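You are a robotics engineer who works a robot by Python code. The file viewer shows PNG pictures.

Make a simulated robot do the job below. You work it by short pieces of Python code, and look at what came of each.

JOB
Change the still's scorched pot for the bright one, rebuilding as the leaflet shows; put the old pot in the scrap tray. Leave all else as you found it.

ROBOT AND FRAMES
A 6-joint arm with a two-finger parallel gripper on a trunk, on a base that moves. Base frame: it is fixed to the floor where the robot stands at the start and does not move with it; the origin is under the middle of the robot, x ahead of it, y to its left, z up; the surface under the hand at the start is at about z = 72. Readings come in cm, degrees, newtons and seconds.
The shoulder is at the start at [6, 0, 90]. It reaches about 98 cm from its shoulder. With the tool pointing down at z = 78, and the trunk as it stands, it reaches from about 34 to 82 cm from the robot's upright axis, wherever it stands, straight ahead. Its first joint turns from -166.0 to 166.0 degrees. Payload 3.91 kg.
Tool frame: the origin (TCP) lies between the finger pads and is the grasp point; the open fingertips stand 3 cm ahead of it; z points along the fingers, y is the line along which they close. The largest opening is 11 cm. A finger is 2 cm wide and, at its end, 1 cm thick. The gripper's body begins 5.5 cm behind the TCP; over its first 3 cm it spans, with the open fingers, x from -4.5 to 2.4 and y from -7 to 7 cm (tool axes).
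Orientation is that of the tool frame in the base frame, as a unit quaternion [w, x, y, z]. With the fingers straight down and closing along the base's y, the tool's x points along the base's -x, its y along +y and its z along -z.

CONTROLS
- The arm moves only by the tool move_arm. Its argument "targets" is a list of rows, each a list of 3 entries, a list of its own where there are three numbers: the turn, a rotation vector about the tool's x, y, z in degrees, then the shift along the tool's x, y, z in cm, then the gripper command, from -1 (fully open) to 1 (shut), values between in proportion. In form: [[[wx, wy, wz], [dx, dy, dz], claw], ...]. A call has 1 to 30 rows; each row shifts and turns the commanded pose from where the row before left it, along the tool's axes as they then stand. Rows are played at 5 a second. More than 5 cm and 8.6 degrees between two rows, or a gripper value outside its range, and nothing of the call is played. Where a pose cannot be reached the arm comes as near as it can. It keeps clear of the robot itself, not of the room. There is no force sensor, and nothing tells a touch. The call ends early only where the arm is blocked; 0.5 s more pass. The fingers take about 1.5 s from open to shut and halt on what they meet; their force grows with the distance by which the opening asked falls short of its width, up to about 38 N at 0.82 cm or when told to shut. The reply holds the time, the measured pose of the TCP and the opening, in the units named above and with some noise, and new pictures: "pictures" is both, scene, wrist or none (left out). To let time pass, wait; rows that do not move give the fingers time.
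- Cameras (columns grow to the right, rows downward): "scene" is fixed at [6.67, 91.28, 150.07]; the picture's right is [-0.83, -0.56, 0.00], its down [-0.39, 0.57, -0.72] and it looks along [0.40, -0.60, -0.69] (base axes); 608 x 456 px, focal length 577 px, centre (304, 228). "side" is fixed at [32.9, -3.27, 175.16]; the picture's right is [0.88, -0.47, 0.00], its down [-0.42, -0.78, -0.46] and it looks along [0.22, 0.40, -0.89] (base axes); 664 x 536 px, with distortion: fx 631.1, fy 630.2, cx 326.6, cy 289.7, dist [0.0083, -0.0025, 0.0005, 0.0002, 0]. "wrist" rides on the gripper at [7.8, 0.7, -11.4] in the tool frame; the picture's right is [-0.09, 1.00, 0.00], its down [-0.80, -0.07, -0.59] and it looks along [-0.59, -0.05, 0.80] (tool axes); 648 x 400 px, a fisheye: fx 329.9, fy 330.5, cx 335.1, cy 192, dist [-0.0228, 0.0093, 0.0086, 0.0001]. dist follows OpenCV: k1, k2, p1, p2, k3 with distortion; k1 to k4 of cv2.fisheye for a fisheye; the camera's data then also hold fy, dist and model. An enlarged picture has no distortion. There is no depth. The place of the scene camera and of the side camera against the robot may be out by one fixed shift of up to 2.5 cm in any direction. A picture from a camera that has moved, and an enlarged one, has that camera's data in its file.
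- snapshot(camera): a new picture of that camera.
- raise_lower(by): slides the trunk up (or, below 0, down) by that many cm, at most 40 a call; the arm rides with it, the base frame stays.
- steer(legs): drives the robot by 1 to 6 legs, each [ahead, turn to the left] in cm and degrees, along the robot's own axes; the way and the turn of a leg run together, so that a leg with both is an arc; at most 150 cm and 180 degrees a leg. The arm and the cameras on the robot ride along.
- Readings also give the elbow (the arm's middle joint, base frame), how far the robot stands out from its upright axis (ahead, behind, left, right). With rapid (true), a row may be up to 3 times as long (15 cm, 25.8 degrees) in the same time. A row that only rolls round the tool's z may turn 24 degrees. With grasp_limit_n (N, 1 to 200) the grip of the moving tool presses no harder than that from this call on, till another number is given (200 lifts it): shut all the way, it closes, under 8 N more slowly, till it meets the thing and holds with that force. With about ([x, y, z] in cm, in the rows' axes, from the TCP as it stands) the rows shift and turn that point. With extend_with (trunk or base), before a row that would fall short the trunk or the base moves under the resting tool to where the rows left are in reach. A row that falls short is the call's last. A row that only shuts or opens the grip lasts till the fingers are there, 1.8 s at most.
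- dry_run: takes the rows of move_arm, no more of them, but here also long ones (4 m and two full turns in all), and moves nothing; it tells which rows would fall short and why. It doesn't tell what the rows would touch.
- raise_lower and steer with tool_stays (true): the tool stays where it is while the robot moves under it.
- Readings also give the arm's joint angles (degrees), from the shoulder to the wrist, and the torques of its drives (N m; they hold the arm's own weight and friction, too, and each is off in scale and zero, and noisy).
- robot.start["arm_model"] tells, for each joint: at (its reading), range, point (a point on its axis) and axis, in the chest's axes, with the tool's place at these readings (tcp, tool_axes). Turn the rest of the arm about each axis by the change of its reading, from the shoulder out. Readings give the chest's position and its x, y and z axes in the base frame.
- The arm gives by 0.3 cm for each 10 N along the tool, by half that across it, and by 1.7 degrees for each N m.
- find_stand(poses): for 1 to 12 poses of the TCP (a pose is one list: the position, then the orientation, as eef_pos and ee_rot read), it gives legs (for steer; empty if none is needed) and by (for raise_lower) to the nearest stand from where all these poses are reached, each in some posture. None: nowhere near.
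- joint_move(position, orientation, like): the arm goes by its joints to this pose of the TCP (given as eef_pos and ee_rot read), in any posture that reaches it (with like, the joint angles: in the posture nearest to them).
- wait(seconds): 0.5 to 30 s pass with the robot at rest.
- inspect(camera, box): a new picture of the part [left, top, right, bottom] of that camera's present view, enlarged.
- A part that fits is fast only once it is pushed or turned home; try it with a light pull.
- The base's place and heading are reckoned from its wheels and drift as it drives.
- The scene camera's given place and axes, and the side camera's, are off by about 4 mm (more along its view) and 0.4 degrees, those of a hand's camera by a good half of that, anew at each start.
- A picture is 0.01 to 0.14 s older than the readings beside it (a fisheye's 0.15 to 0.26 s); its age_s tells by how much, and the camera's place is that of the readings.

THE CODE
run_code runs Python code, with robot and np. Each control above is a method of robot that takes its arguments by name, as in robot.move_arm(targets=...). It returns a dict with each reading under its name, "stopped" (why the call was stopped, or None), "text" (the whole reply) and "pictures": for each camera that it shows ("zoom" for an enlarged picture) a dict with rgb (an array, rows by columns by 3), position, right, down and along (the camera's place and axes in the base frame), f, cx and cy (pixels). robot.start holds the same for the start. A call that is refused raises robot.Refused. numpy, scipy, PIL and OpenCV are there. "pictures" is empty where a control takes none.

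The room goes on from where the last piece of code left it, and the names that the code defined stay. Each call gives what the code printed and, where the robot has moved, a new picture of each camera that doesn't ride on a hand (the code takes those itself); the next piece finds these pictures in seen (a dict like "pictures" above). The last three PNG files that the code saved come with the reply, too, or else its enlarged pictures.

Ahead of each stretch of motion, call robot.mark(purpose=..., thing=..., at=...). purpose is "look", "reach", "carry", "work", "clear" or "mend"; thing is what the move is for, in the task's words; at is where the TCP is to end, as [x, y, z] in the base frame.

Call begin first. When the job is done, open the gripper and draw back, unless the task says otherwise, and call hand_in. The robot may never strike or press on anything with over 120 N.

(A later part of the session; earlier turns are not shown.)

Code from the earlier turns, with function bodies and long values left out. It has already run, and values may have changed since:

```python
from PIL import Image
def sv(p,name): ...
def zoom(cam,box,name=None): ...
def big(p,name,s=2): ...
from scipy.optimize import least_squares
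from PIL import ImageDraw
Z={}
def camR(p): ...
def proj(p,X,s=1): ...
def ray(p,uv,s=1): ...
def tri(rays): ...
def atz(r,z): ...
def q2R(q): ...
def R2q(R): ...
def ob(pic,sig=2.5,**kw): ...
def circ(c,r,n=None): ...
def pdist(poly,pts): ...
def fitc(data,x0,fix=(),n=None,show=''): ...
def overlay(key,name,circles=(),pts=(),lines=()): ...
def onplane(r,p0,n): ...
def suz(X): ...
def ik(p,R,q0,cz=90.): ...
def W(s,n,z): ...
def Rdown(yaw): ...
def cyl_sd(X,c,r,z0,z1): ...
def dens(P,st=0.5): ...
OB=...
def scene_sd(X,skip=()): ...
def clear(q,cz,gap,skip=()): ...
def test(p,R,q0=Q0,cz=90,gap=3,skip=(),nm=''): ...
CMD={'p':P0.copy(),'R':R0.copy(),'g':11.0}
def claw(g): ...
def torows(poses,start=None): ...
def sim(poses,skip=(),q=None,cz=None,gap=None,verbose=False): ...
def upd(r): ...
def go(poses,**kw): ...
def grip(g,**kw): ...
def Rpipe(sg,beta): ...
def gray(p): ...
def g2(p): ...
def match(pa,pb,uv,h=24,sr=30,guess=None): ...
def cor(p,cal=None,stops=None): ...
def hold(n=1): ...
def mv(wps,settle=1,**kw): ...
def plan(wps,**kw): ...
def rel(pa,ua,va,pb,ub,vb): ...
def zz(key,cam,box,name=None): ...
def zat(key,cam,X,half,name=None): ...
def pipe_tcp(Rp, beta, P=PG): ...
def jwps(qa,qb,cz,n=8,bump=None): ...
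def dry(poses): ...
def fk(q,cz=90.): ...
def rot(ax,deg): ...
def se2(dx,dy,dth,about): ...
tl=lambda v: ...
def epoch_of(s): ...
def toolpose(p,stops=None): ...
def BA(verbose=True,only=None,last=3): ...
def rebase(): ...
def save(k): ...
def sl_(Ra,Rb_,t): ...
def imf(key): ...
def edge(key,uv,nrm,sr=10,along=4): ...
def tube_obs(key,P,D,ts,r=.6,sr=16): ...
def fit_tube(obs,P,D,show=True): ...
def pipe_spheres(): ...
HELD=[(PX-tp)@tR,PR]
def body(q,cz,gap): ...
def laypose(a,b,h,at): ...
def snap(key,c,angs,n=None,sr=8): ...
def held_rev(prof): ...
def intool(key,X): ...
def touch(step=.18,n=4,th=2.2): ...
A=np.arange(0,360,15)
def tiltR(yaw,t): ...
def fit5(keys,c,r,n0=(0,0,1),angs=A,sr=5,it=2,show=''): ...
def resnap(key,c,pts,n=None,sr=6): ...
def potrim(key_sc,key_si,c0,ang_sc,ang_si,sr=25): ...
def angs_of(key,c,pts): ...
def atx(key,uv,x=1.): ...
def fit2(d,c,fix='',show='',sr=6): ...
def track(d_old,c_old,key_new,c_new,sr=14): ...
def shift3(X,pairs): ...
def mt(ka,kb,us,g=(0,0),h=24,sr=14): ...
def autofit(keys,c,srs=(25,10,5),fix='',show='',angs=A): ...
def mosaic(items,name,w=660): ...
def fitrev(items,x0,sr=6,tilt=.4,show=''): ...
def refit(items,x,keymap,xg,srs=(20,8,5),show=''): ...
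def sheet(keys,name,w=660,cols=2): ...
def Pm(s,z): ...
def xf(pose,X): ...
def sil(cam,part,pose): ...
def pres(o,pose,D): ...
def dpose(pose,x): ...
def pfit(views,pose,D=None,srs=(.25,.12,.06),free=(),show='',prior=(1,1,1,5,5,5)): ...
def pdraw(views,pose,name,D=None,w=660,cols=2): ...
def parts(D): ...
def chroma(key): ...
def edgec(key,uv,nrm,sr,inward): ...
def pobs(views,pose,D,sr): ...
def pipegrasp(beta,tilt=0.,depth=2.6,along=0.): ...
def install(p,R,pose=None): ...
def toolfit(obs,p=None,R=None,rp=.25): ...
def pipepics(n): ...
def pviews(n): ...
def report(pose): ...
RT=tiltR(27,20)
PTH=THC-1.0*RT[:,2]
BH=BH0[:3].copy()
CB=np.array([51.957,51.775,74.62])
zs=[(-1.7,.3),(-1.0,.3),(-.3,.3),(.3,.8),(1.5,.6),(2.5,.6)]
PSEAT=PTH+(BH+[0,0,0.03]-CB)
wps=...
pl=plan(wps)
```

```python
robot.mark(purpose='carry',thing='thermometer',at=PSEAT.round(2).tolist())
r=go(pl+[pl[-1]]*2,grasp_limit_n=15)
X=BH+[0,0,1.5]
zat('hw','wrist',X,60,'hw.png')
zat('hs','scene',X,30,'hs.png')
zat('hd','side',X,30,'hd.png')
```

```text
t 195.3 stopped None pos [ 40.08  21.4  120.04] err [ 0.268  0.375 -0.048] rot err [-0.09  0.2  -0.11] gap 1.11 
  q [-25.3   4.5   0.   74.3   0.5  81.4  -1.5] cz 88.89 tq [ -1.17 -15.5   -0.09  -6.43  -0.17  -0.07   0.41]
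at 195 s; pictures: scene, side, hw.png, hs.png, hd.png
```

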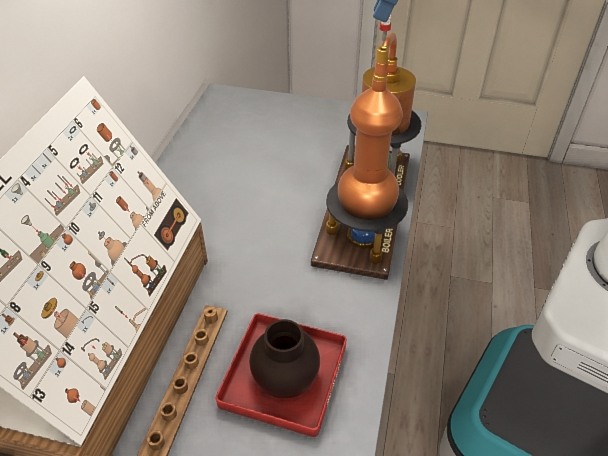

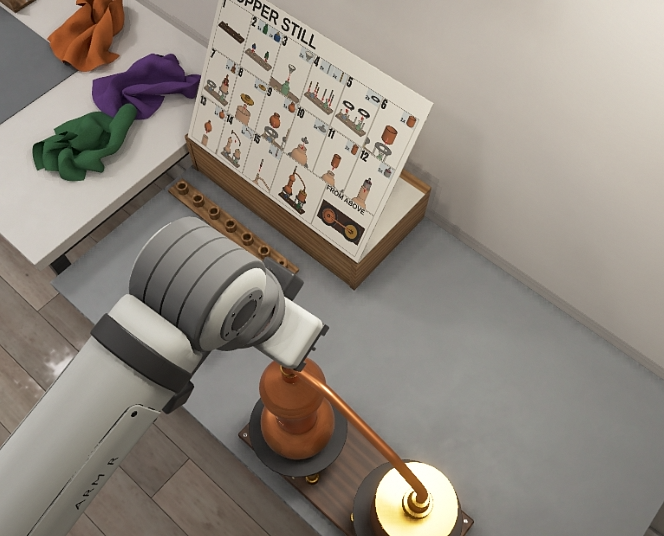

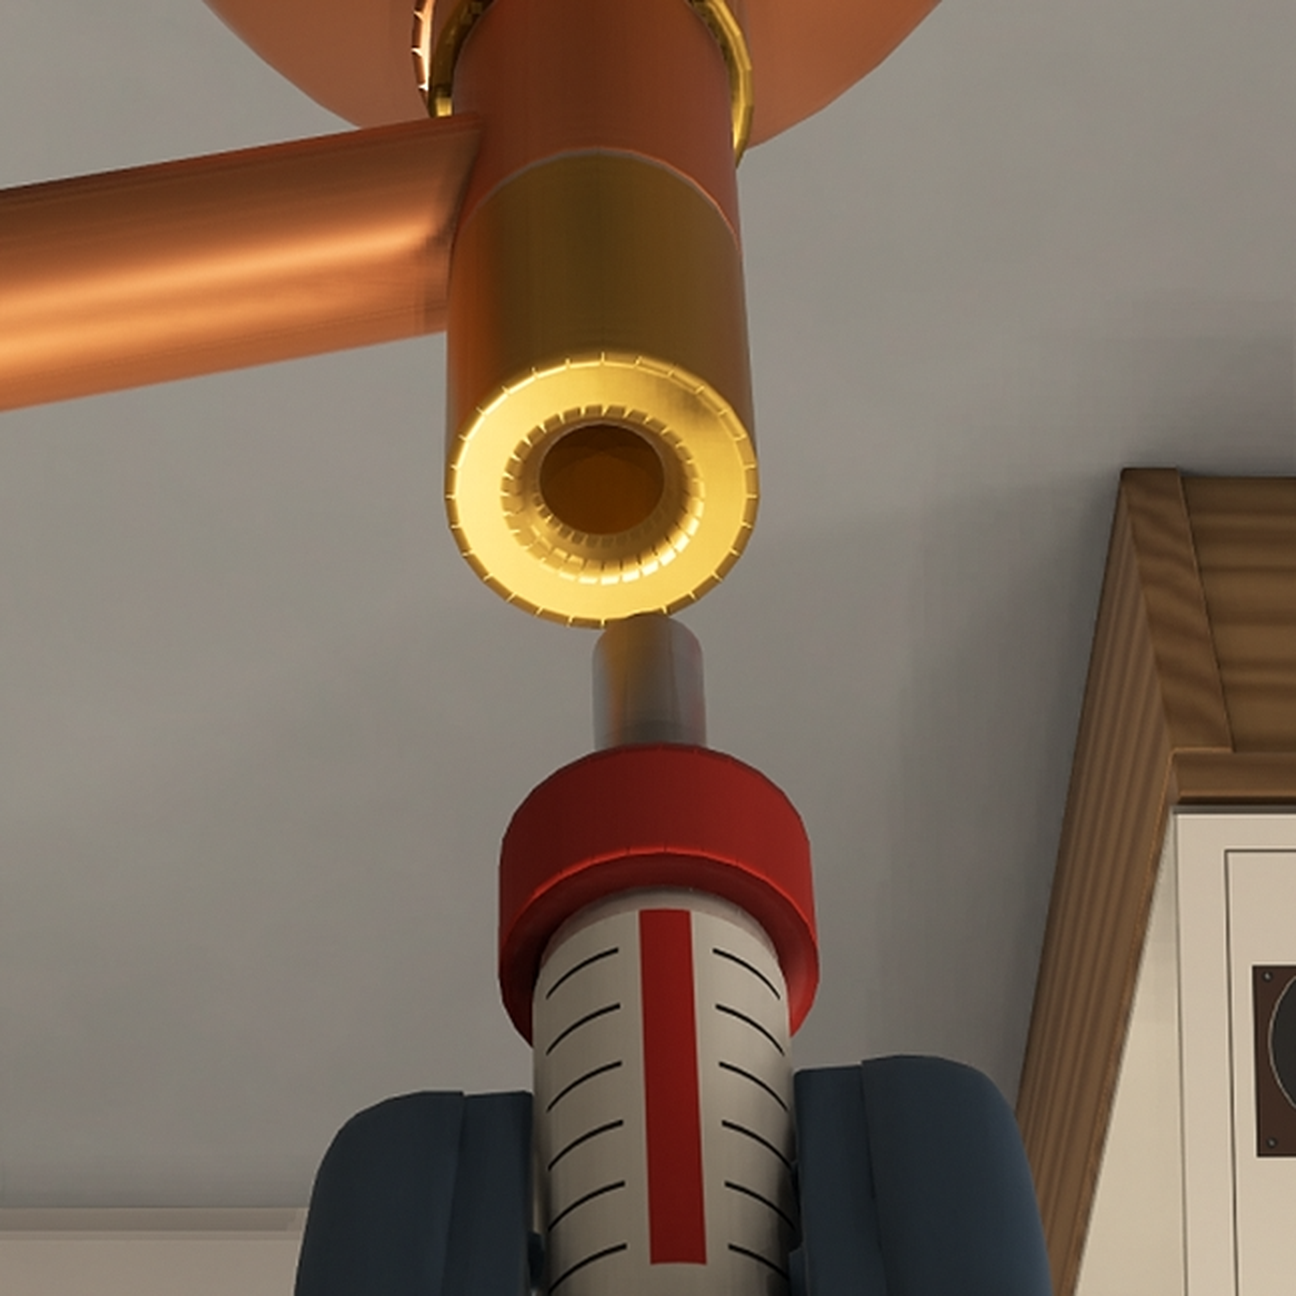

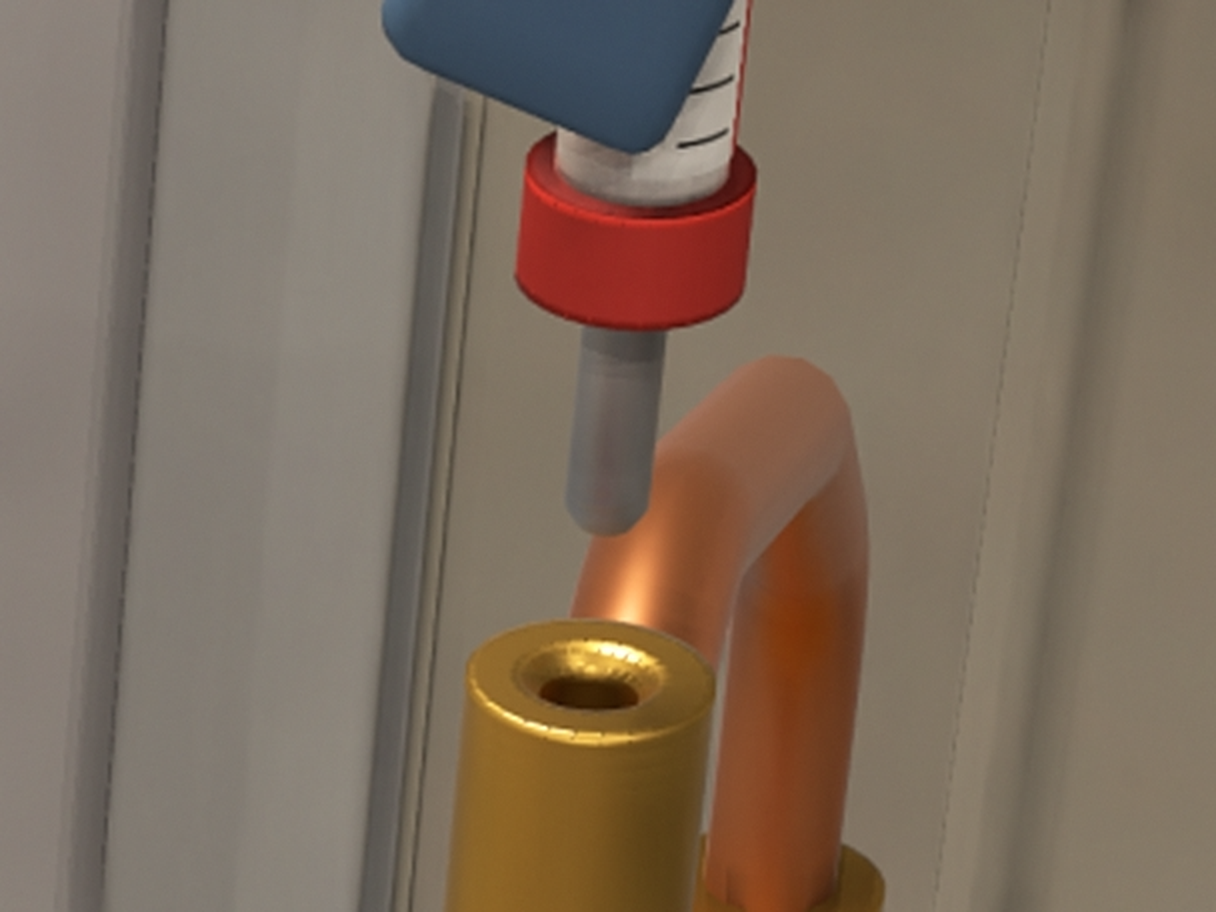

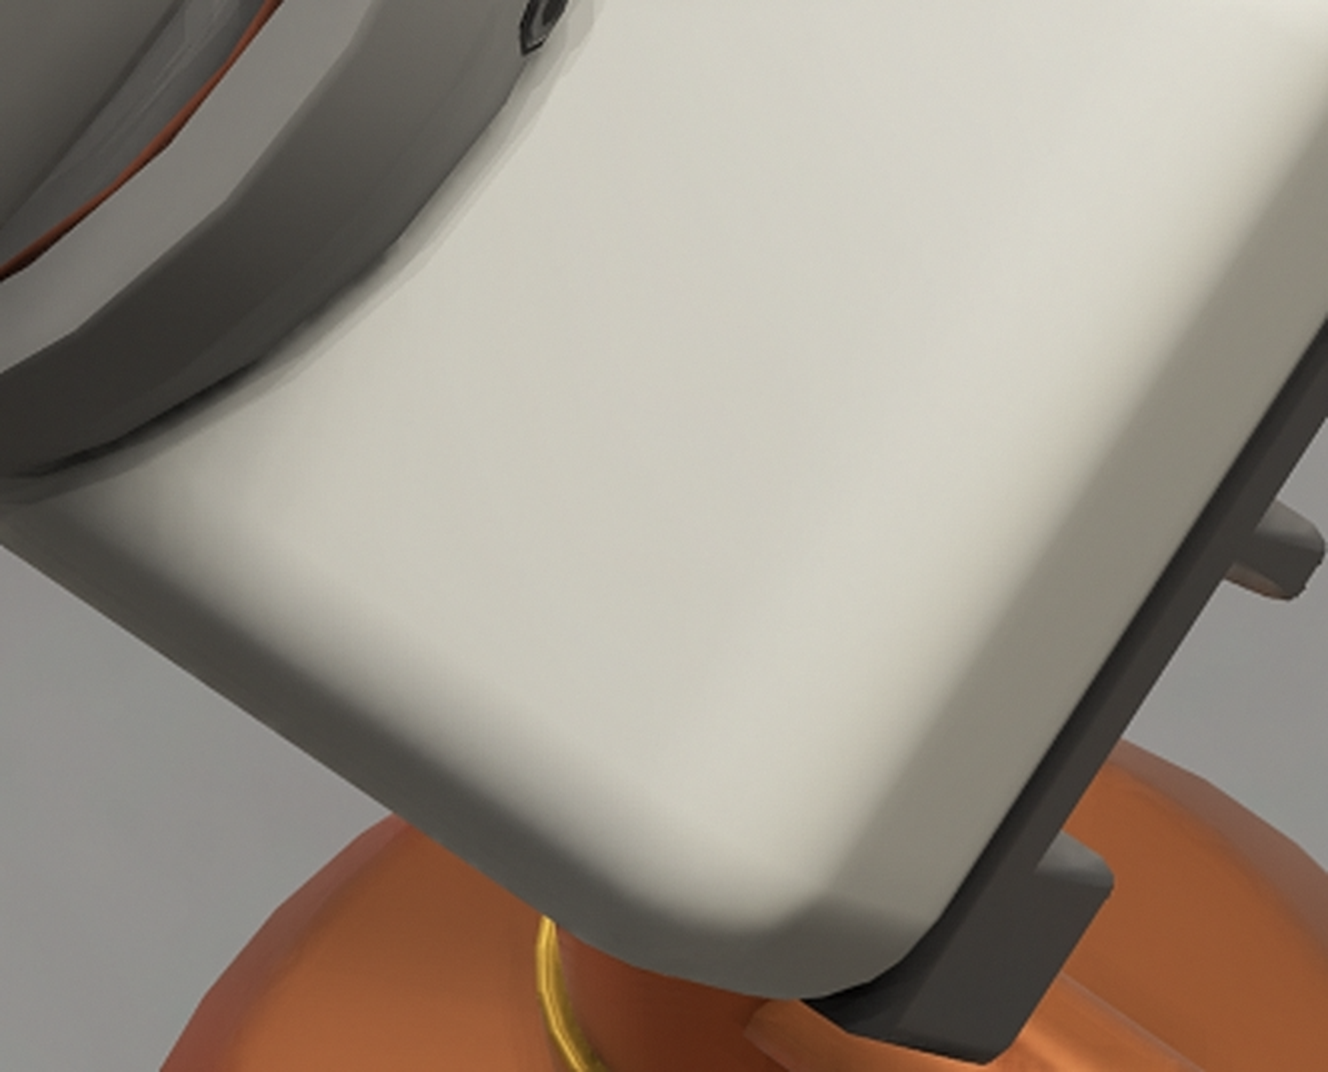

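```python
S_=autofit(['hw','hs'],[BH[0],BH[1],BH[2],0.87],srs=(35,14,6),show='socket')
Xs,e=tri([ray(cor(Z['hw']),(602,490),2),ray(cor(Z['hs']),(591,681),2)]);print('sock',Xs,e)
Xt,e=tri([ray(cor(Z['hw']),(648,668),2),ray(cor(Z['hs']),(608,495),2)]);print('tip sphere',Xt,e)
cb_=fit2({'hw':[(503,850),(530,795),(580,758),(650,744),(730,755),(785,795),(808,845)],'hs':[(516,278),(535,303),(580,323),(640,330),(700,321),(735,303),(745,285)]},[Xt[0],Xt[1],115.25,0.8],show='collar bottom')
print('tip-sock',Xt-S_[:3],'collar-sock',cb_[:3]-S_[:3])
mosaic([('hw',[S_,cb_]),('hs',[S_,cb_])],'m.png')
```

```text
socket [ 40.092  21.14  112.315   0.852] median px 2.2 rms 2.7
sock [ 40.17   20.916 112.12 ] [0.05266216002674644, 0.052662160026768524]
tip sphere [ 40.099  21.138 113.654] [0.03562257788037588, 0.03562257788036617]
collar bottom raw [ 40.09   21.139 115.265   0.815] rms px 4.7
collar bottom [ 40.095  21.141 115.263   0.821] rms px 4.0
tip-sock [ 0.006 -0.002  1.338] collar-sock [0.002 0.001 2.947]
at 195 s; pictures: m.png
```

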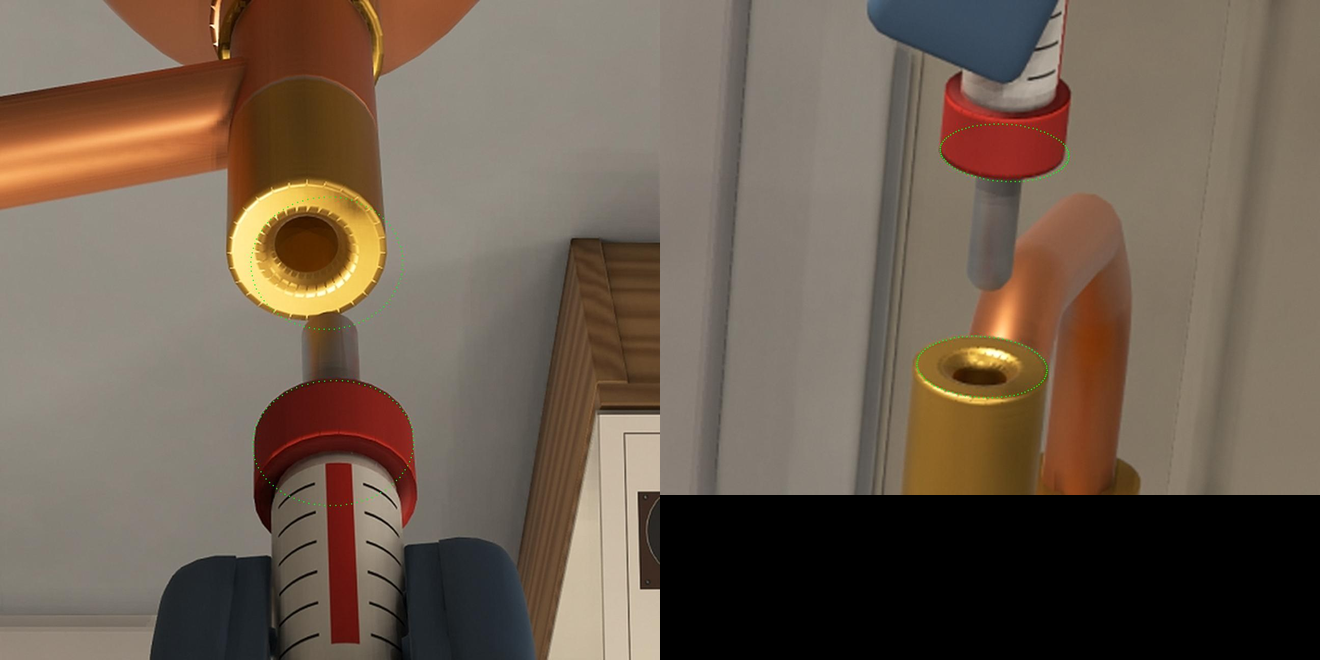

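```python
S_=fit2({'hw':[(446,490),(470,415),(530,365),(602,351),(675,367),(735,420),(759,492),(735,565),(690,607),(570,625),(500,594),(460,548)]},[40.17,20.92,112.12,0.87],fix='r',show='wrist only')
S2=autofit(['hw','hs'],[40.17,20.916,112.12,0.87],srs=(10,6,4),show='socket')
print('tip-sock',Xt-S2[:3],'collar-sock',cb_[:3]-S2[:3], 'wrist only',cb_[:3]-S_[:3])
mosaic([('hw',[S2,cb_]),('hs',[S2,cb_])],'m.png')
```

```text
wrist only raw [ 39.774  20.766 112.686   0.87 ] rms px 1.3
wrist only [ 39.806  20.783 112.638   0.87 ] rms px 1.6
socket [ 40.111  20.895 112.17    0.84 ] median px 1.1 rms 1.6
tip-sock [-0.013  0.243  1.484] collar-sock [-0.017  0.246  3.093] wrist only [0.289 0.359 2.624]
at 195 s; pictures: m.png
```

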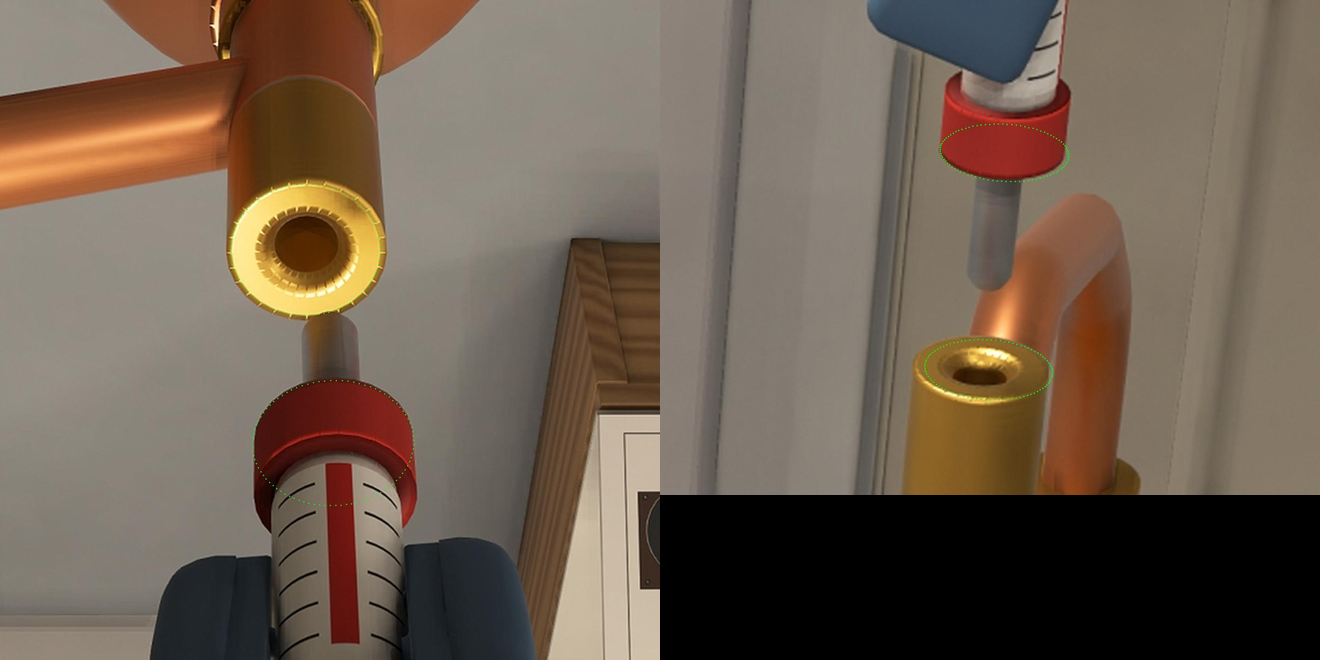

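```python
def relfit(kw,ks,sockw,socks,colw,cols,tipw=None,tips=None,verbose=True):
    cw_=cor(Z[kw]); cs_=cor(Z[ks])
    def un(x):
        a=dict(cw_); a['position']=np.array(cw_['position'])+x[:3]; return a
    def res(x):
        a=un(x); c=x[3:6]; rs_=x[6]; rc=x[7]
        out=[pdist(proj(a,circ(BH,rs_),2),sockw)/2, pdist(proj(cs_,circ(BH+np.r_[x[8],0,x[9]],rs_),2),socks)/2,
             pdist(proj(a,circ(c,rc),2),colw)/3, pdist(proj(cs_,circ(c,rc),2),cols)/3, x[:3]/0.2, x[8:10]/0.1]
        return np.concatenate(out)
    s=least_squares(res,np.r_[0,0,0,BH[0],BH[1],BH[2]+(CMD['p'][2]-PSEAT[2]),0.87,0.81,0,0],loss='soft_l1')
    x=s.x; a=un(x); print('cam shift',x[:3],'collar',x[3:6],'r',x[6:8],'sock shift',x[8:],'rms',np.sqrt(np.mean(s.fun**2)))
    print('collar-sock',x[3:6]-BH-np.r_[x[8],0,x[9]])
    if tipw is not None:
        T_,e=tri([ray(a,tipw,2),ray(cs_,tips,2)]); print('tip-sock',T_-BH-np.r_[x[8],0,x[9]],e)
    return x
sockw=snap('hw',S2,A,sr=6); socks=snap('hs',np.r_[BH,0.87],A,sr=8)
colw=np.array([(503,850),(530,795),(580,758),(650,744),(730,755),(785,795),(808,845)],float)
cols=np.array([(516,278),(535,303),(580,323),(640,330),(700,321),(735,303),(745,285)],float)
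x=relfit('hw','hs',sockw,socks,colw,cols,(648,668),(608,495))
im=Image.fromarray(np.asarray(Z['hs']['rgb']).astype(np.uint8)); im=im.resize((im.width*2,im.height*2),Image.LANCZOS); d=ImageDraw.Draw(im)
for u in np.r_[socks,cols]: d.ellipse([u[0]-2,u[1]-2,u[0]+2,u[1]+2],fill=(0,255,0))
d.line([tuple(u) for u in proj(cor(Z['hs']),[BH,BH+[0,0,4]],2)],fill=(0,255,255))
im.crop((400,100,850,800)).resize((900,1400)).save('m.png')
```

```text
cam shift [-0.21   0.186  0.505] collar [ 40.053  21.419 115.432] r [0.862 0.797] sock shift [-0.041 -0.006] rms 1.0919517449987723
collar-sock [-0.023  0.245  3.099]
tip-sock [-0.047  0.233  1.505] [0.03620483256693286, 0.03620483256692885]
at 195 s; pictures: m.png
```

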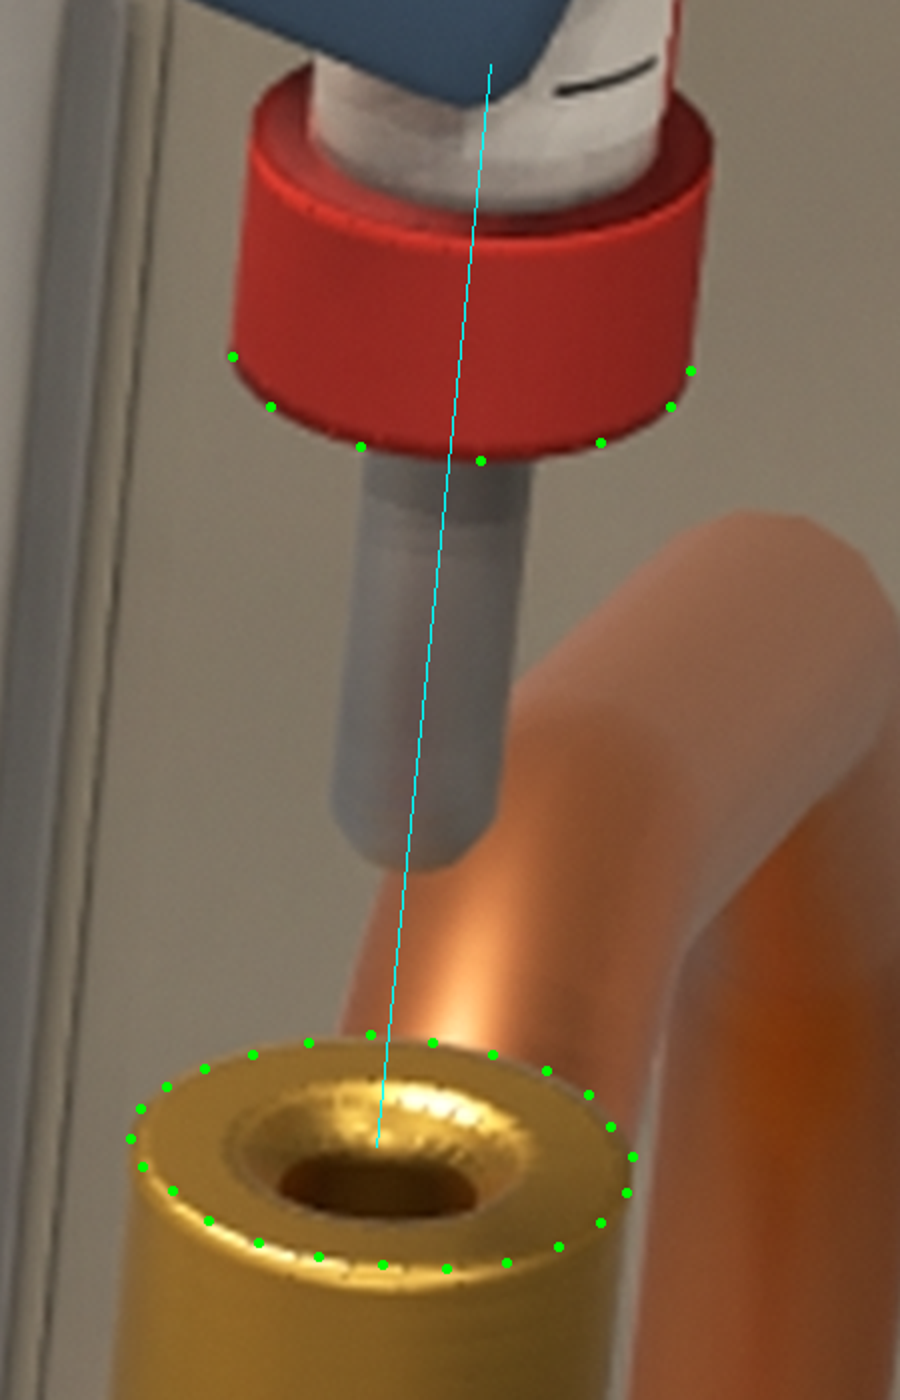

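```python
PS2=PSEAT+[0.08,-0.22,0]
pl=plan([dict(p=PS2+[0,0,2.4],R=RT,g=0,v=0.5,b=0.2),dict(p=PS2+[0,0,1.9],R=RT,g=0,v=0.5)])
r=go(pl+[pl[-1]]*2,grasp_limit_n=15)
X=BH+[0,0,1.2]
zat('hw','wrist',X,45,'hw.png')
zat('hs','scene',X,30,'hs.png')
```

```text
t 196.4 stopped None pos [ 40.23  21.18 119.14] err [0.338 0.375 0.052] rot err [-0.09  0.2  -0.11] gap 1.11 
  q [-24.9   4.3   0.   75.9   0.7  80.   -1.9] cz 88.89 tq [ -1.04 -15.37  -0.2   -6.73  -0.15  -0.07   0.33]
at 196 s; pictures: scene, side, hw.png, hs.png
```

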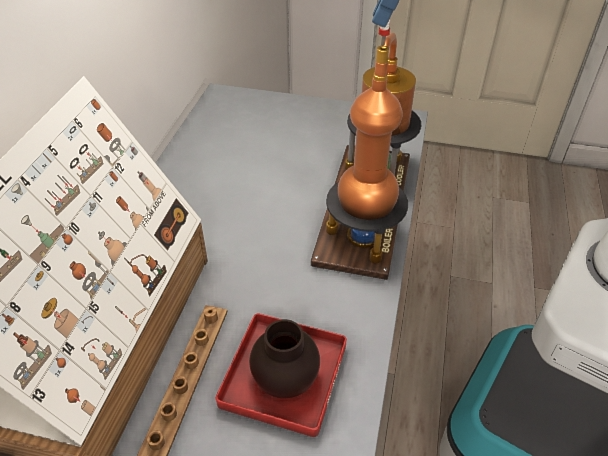

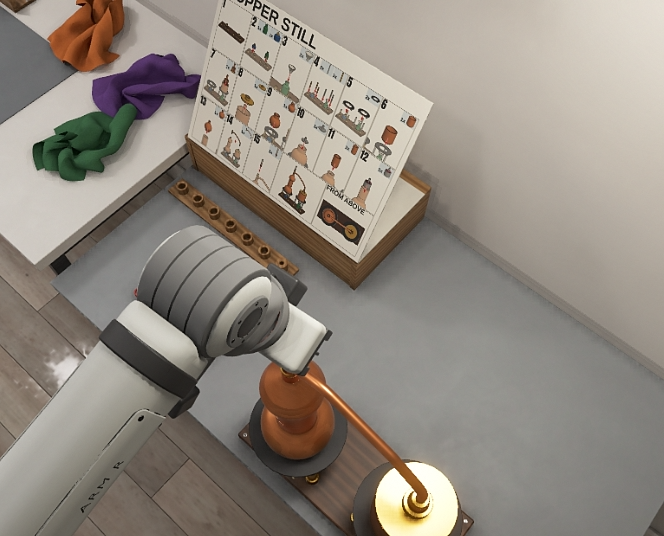

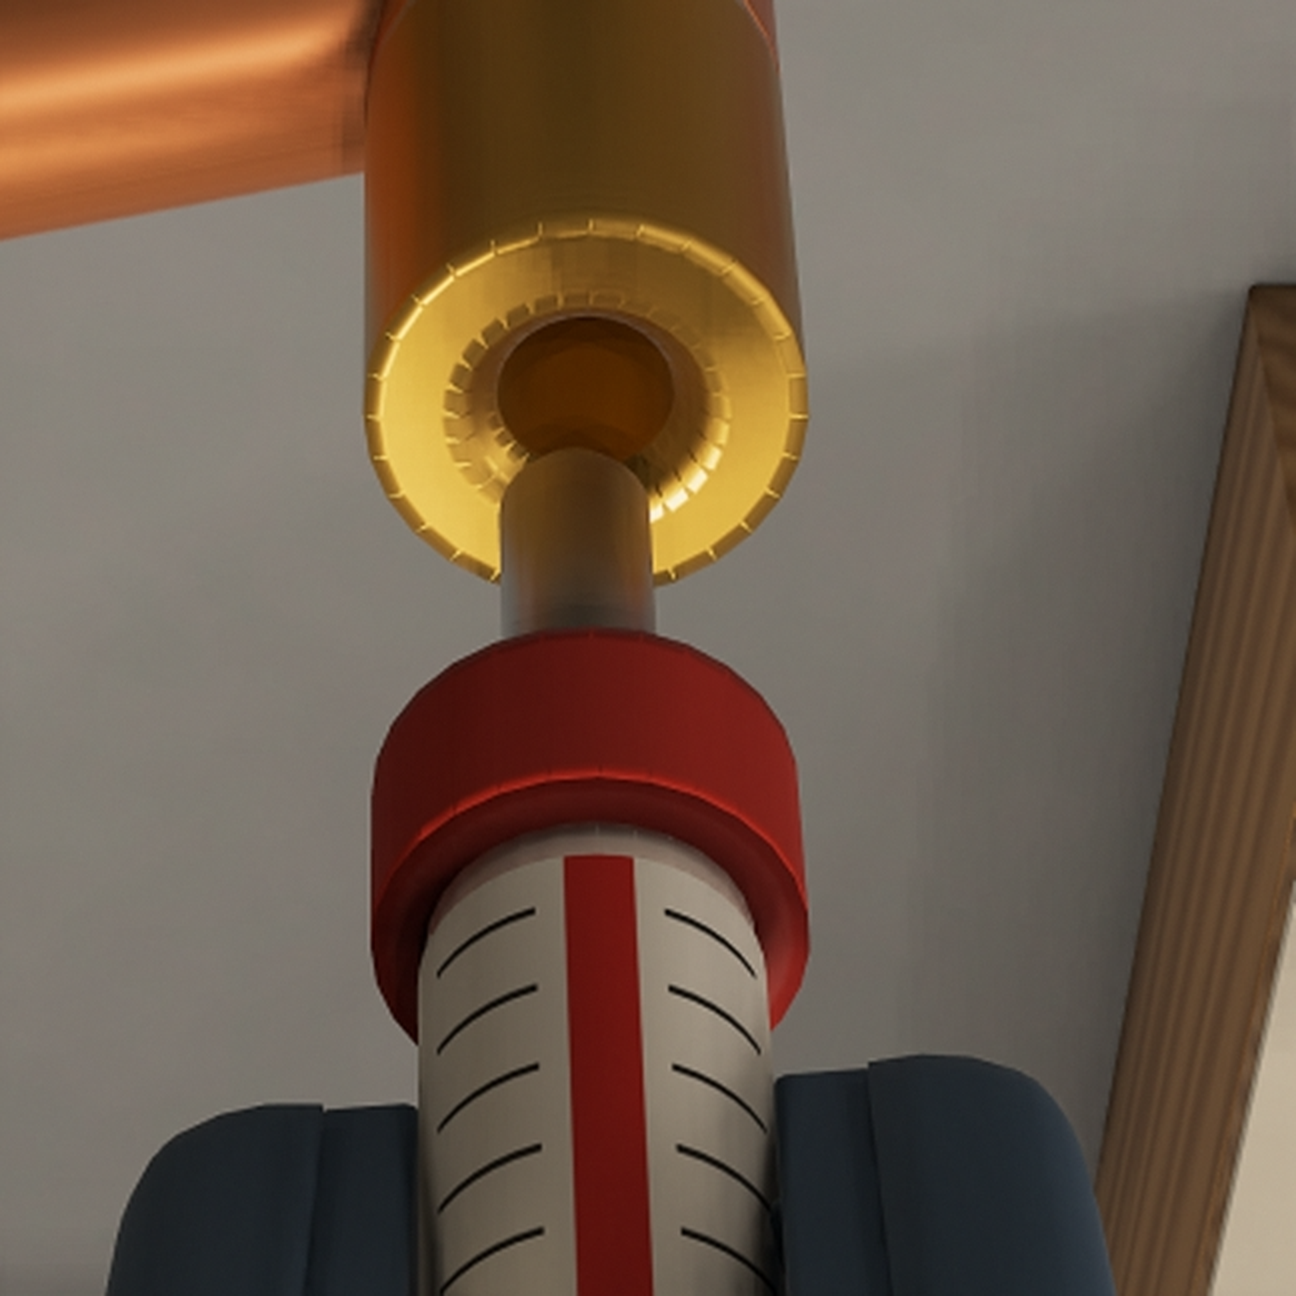

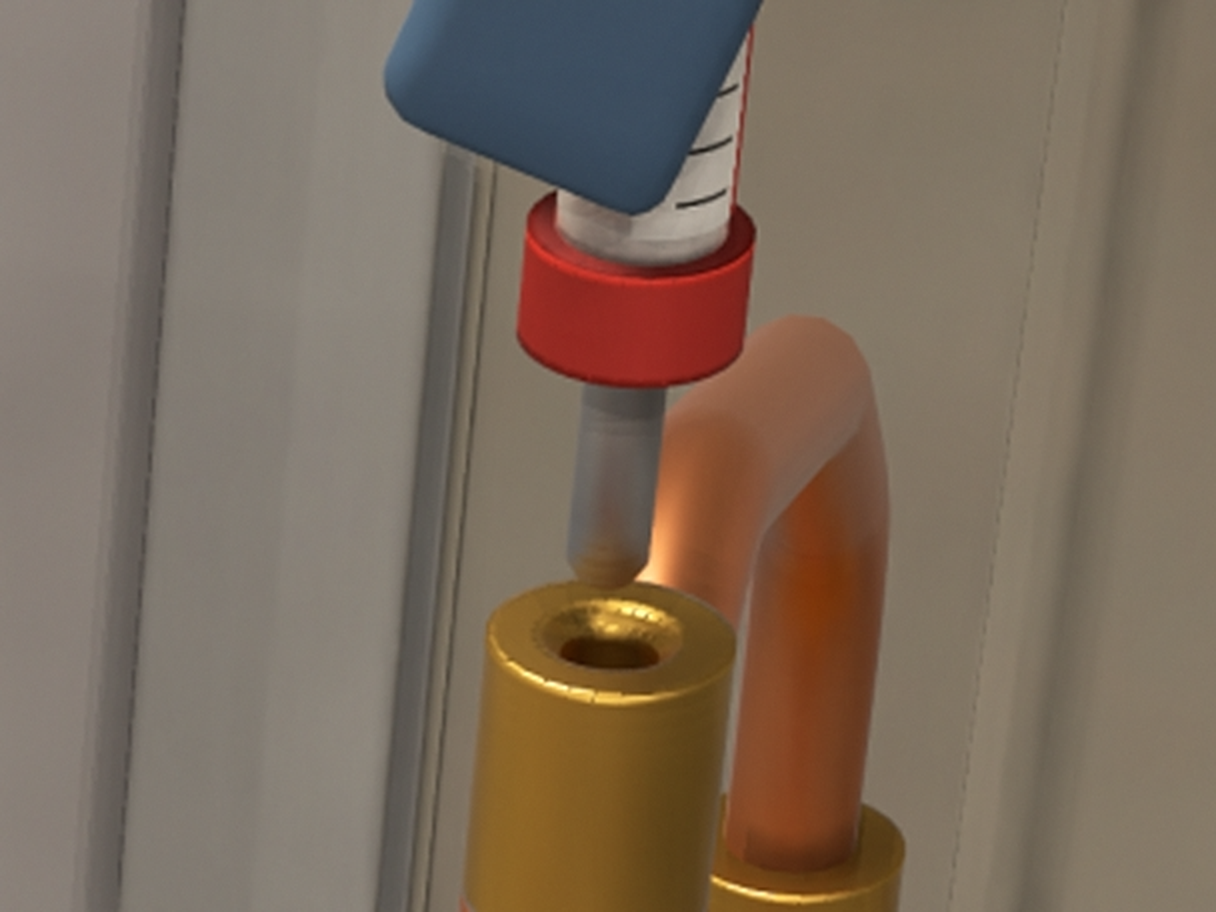

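```python
PS3=PS2+[-0.08,0.02,0]
pl=plan([dict(p=PS3+[0,0,1.5],R=RT,g=0,v=0.4,b=0.1),dict(p=PS3+[0,0,0.1],R=RT,g=0,v=0.45)])
r=go(pl+[pl[-1]]*1,grasp_limit_n=15)
X=BH+[0,0,0.3]
zat('hw','wrist',X,45,'hw.png')
zat('hs','scene',X,30,'hs.png')
```

```text
t 198.1 stopped None pos [ 40.06  20.94 117.42] err [0.248 0.115 0.132] rot err [-0.09  0.2  -0.11] gap 1.11 
  q [-24.9   3.3   0.   80.    0.7  76.9  -1.9] cz 88.89 tq [ -1.   -14.94  -0.28  -6.79  -0.13  -0.02   0.4 ]
at 198 s; pictures: scene, side, hw.png, hs.png
```

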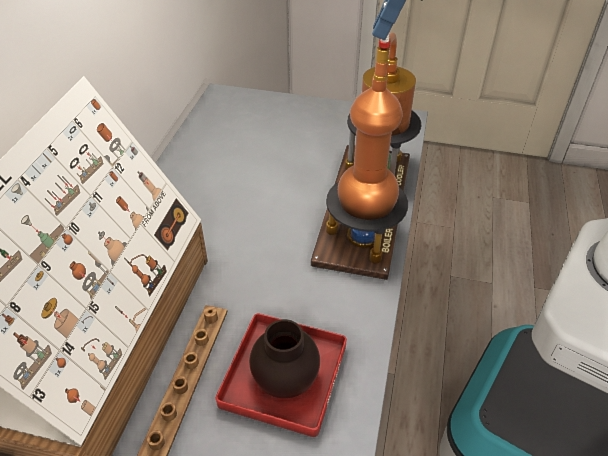

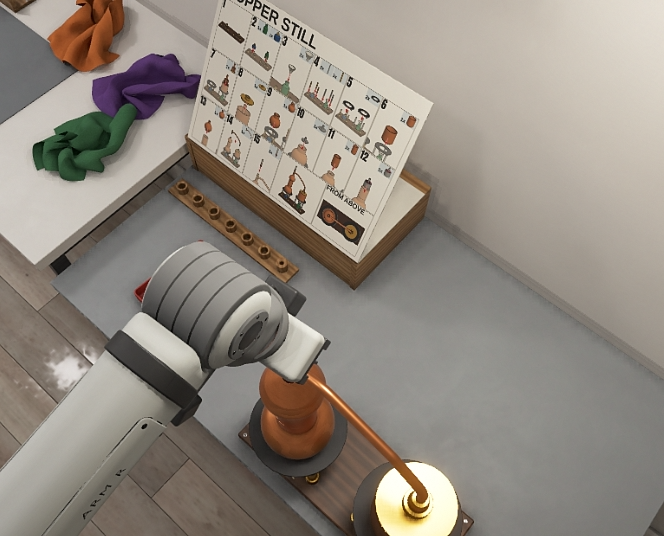

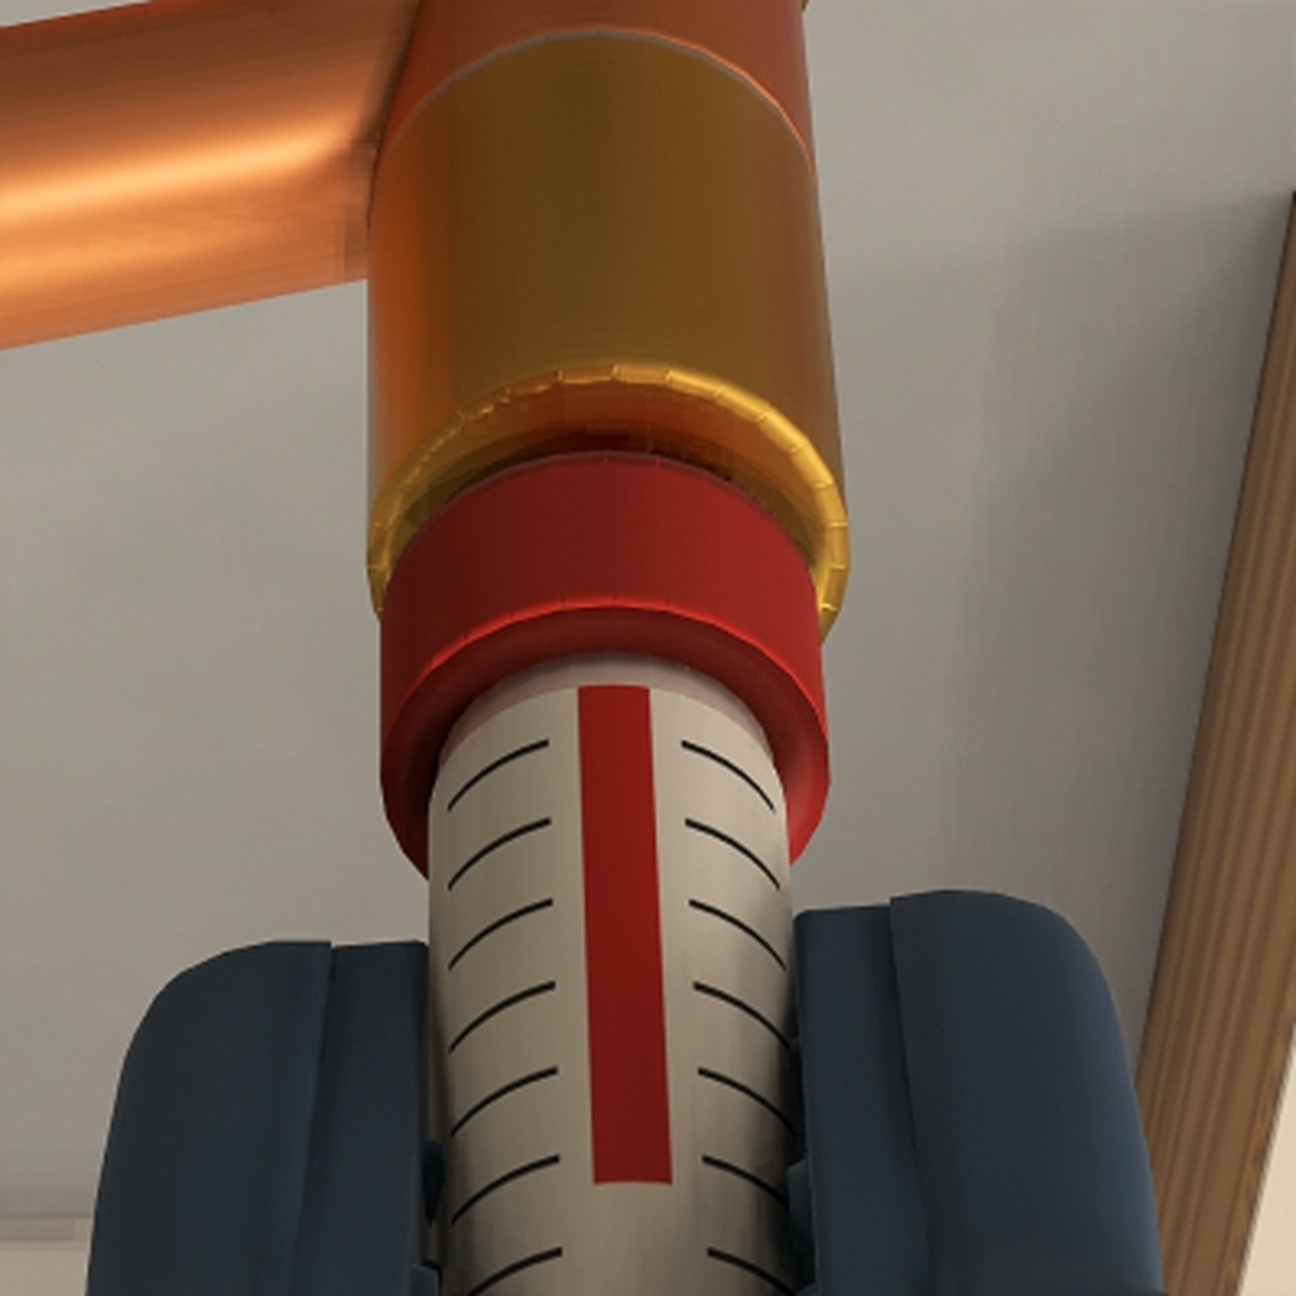

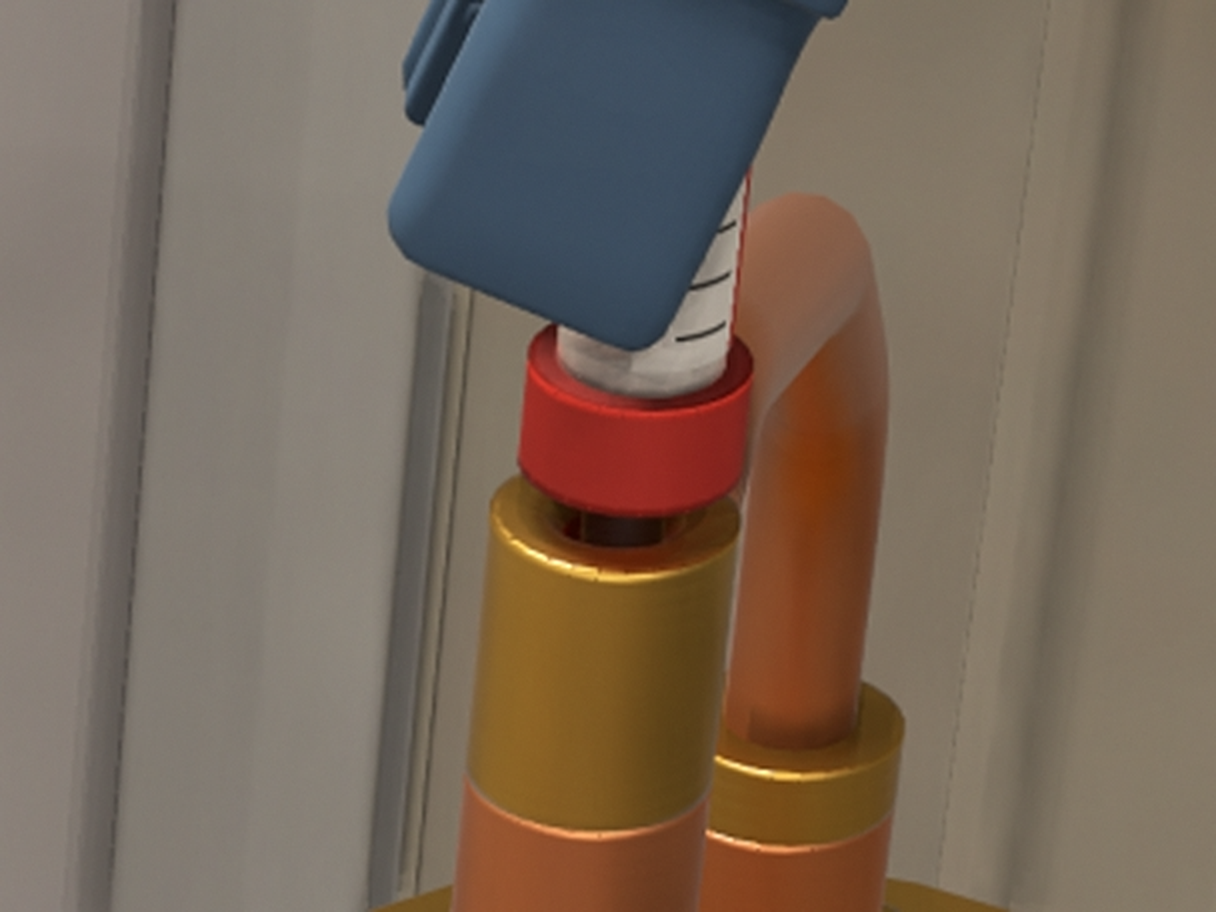

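```python
PS4=PS3+[0.03,0.025,-0.48]
robot.mark(purpose='work',thing='thermometer',at=PS4.round(2).tolist())
pl=plan([dict(p=PS4,R=RT,g=0,v=0.25)])
r=go(pl+[pl[-1]]*1,grasp_limit_n=15)
X=BH+[0,0,0.0]
zat('hw','wrist',X,45,'hw.png')
zat('hs','scene',X,30,'hs.png')
```

```text
t 198.9 stopped None pos [ 40.06  20.98 117.08] err [0.218 0.13  0.372] rot err [-0.04 -0.02 -0.12] gap 1.11 
  q [-25.    3.2   0.   80.8   0.7  76.   -1.9] cz 88.9 tq [ -0.91 -12.75  -0.5   -4.76  -0.17   0.2    0.4 ]
at 199 s; pictures: scene, side, hw.png, hs.png
```

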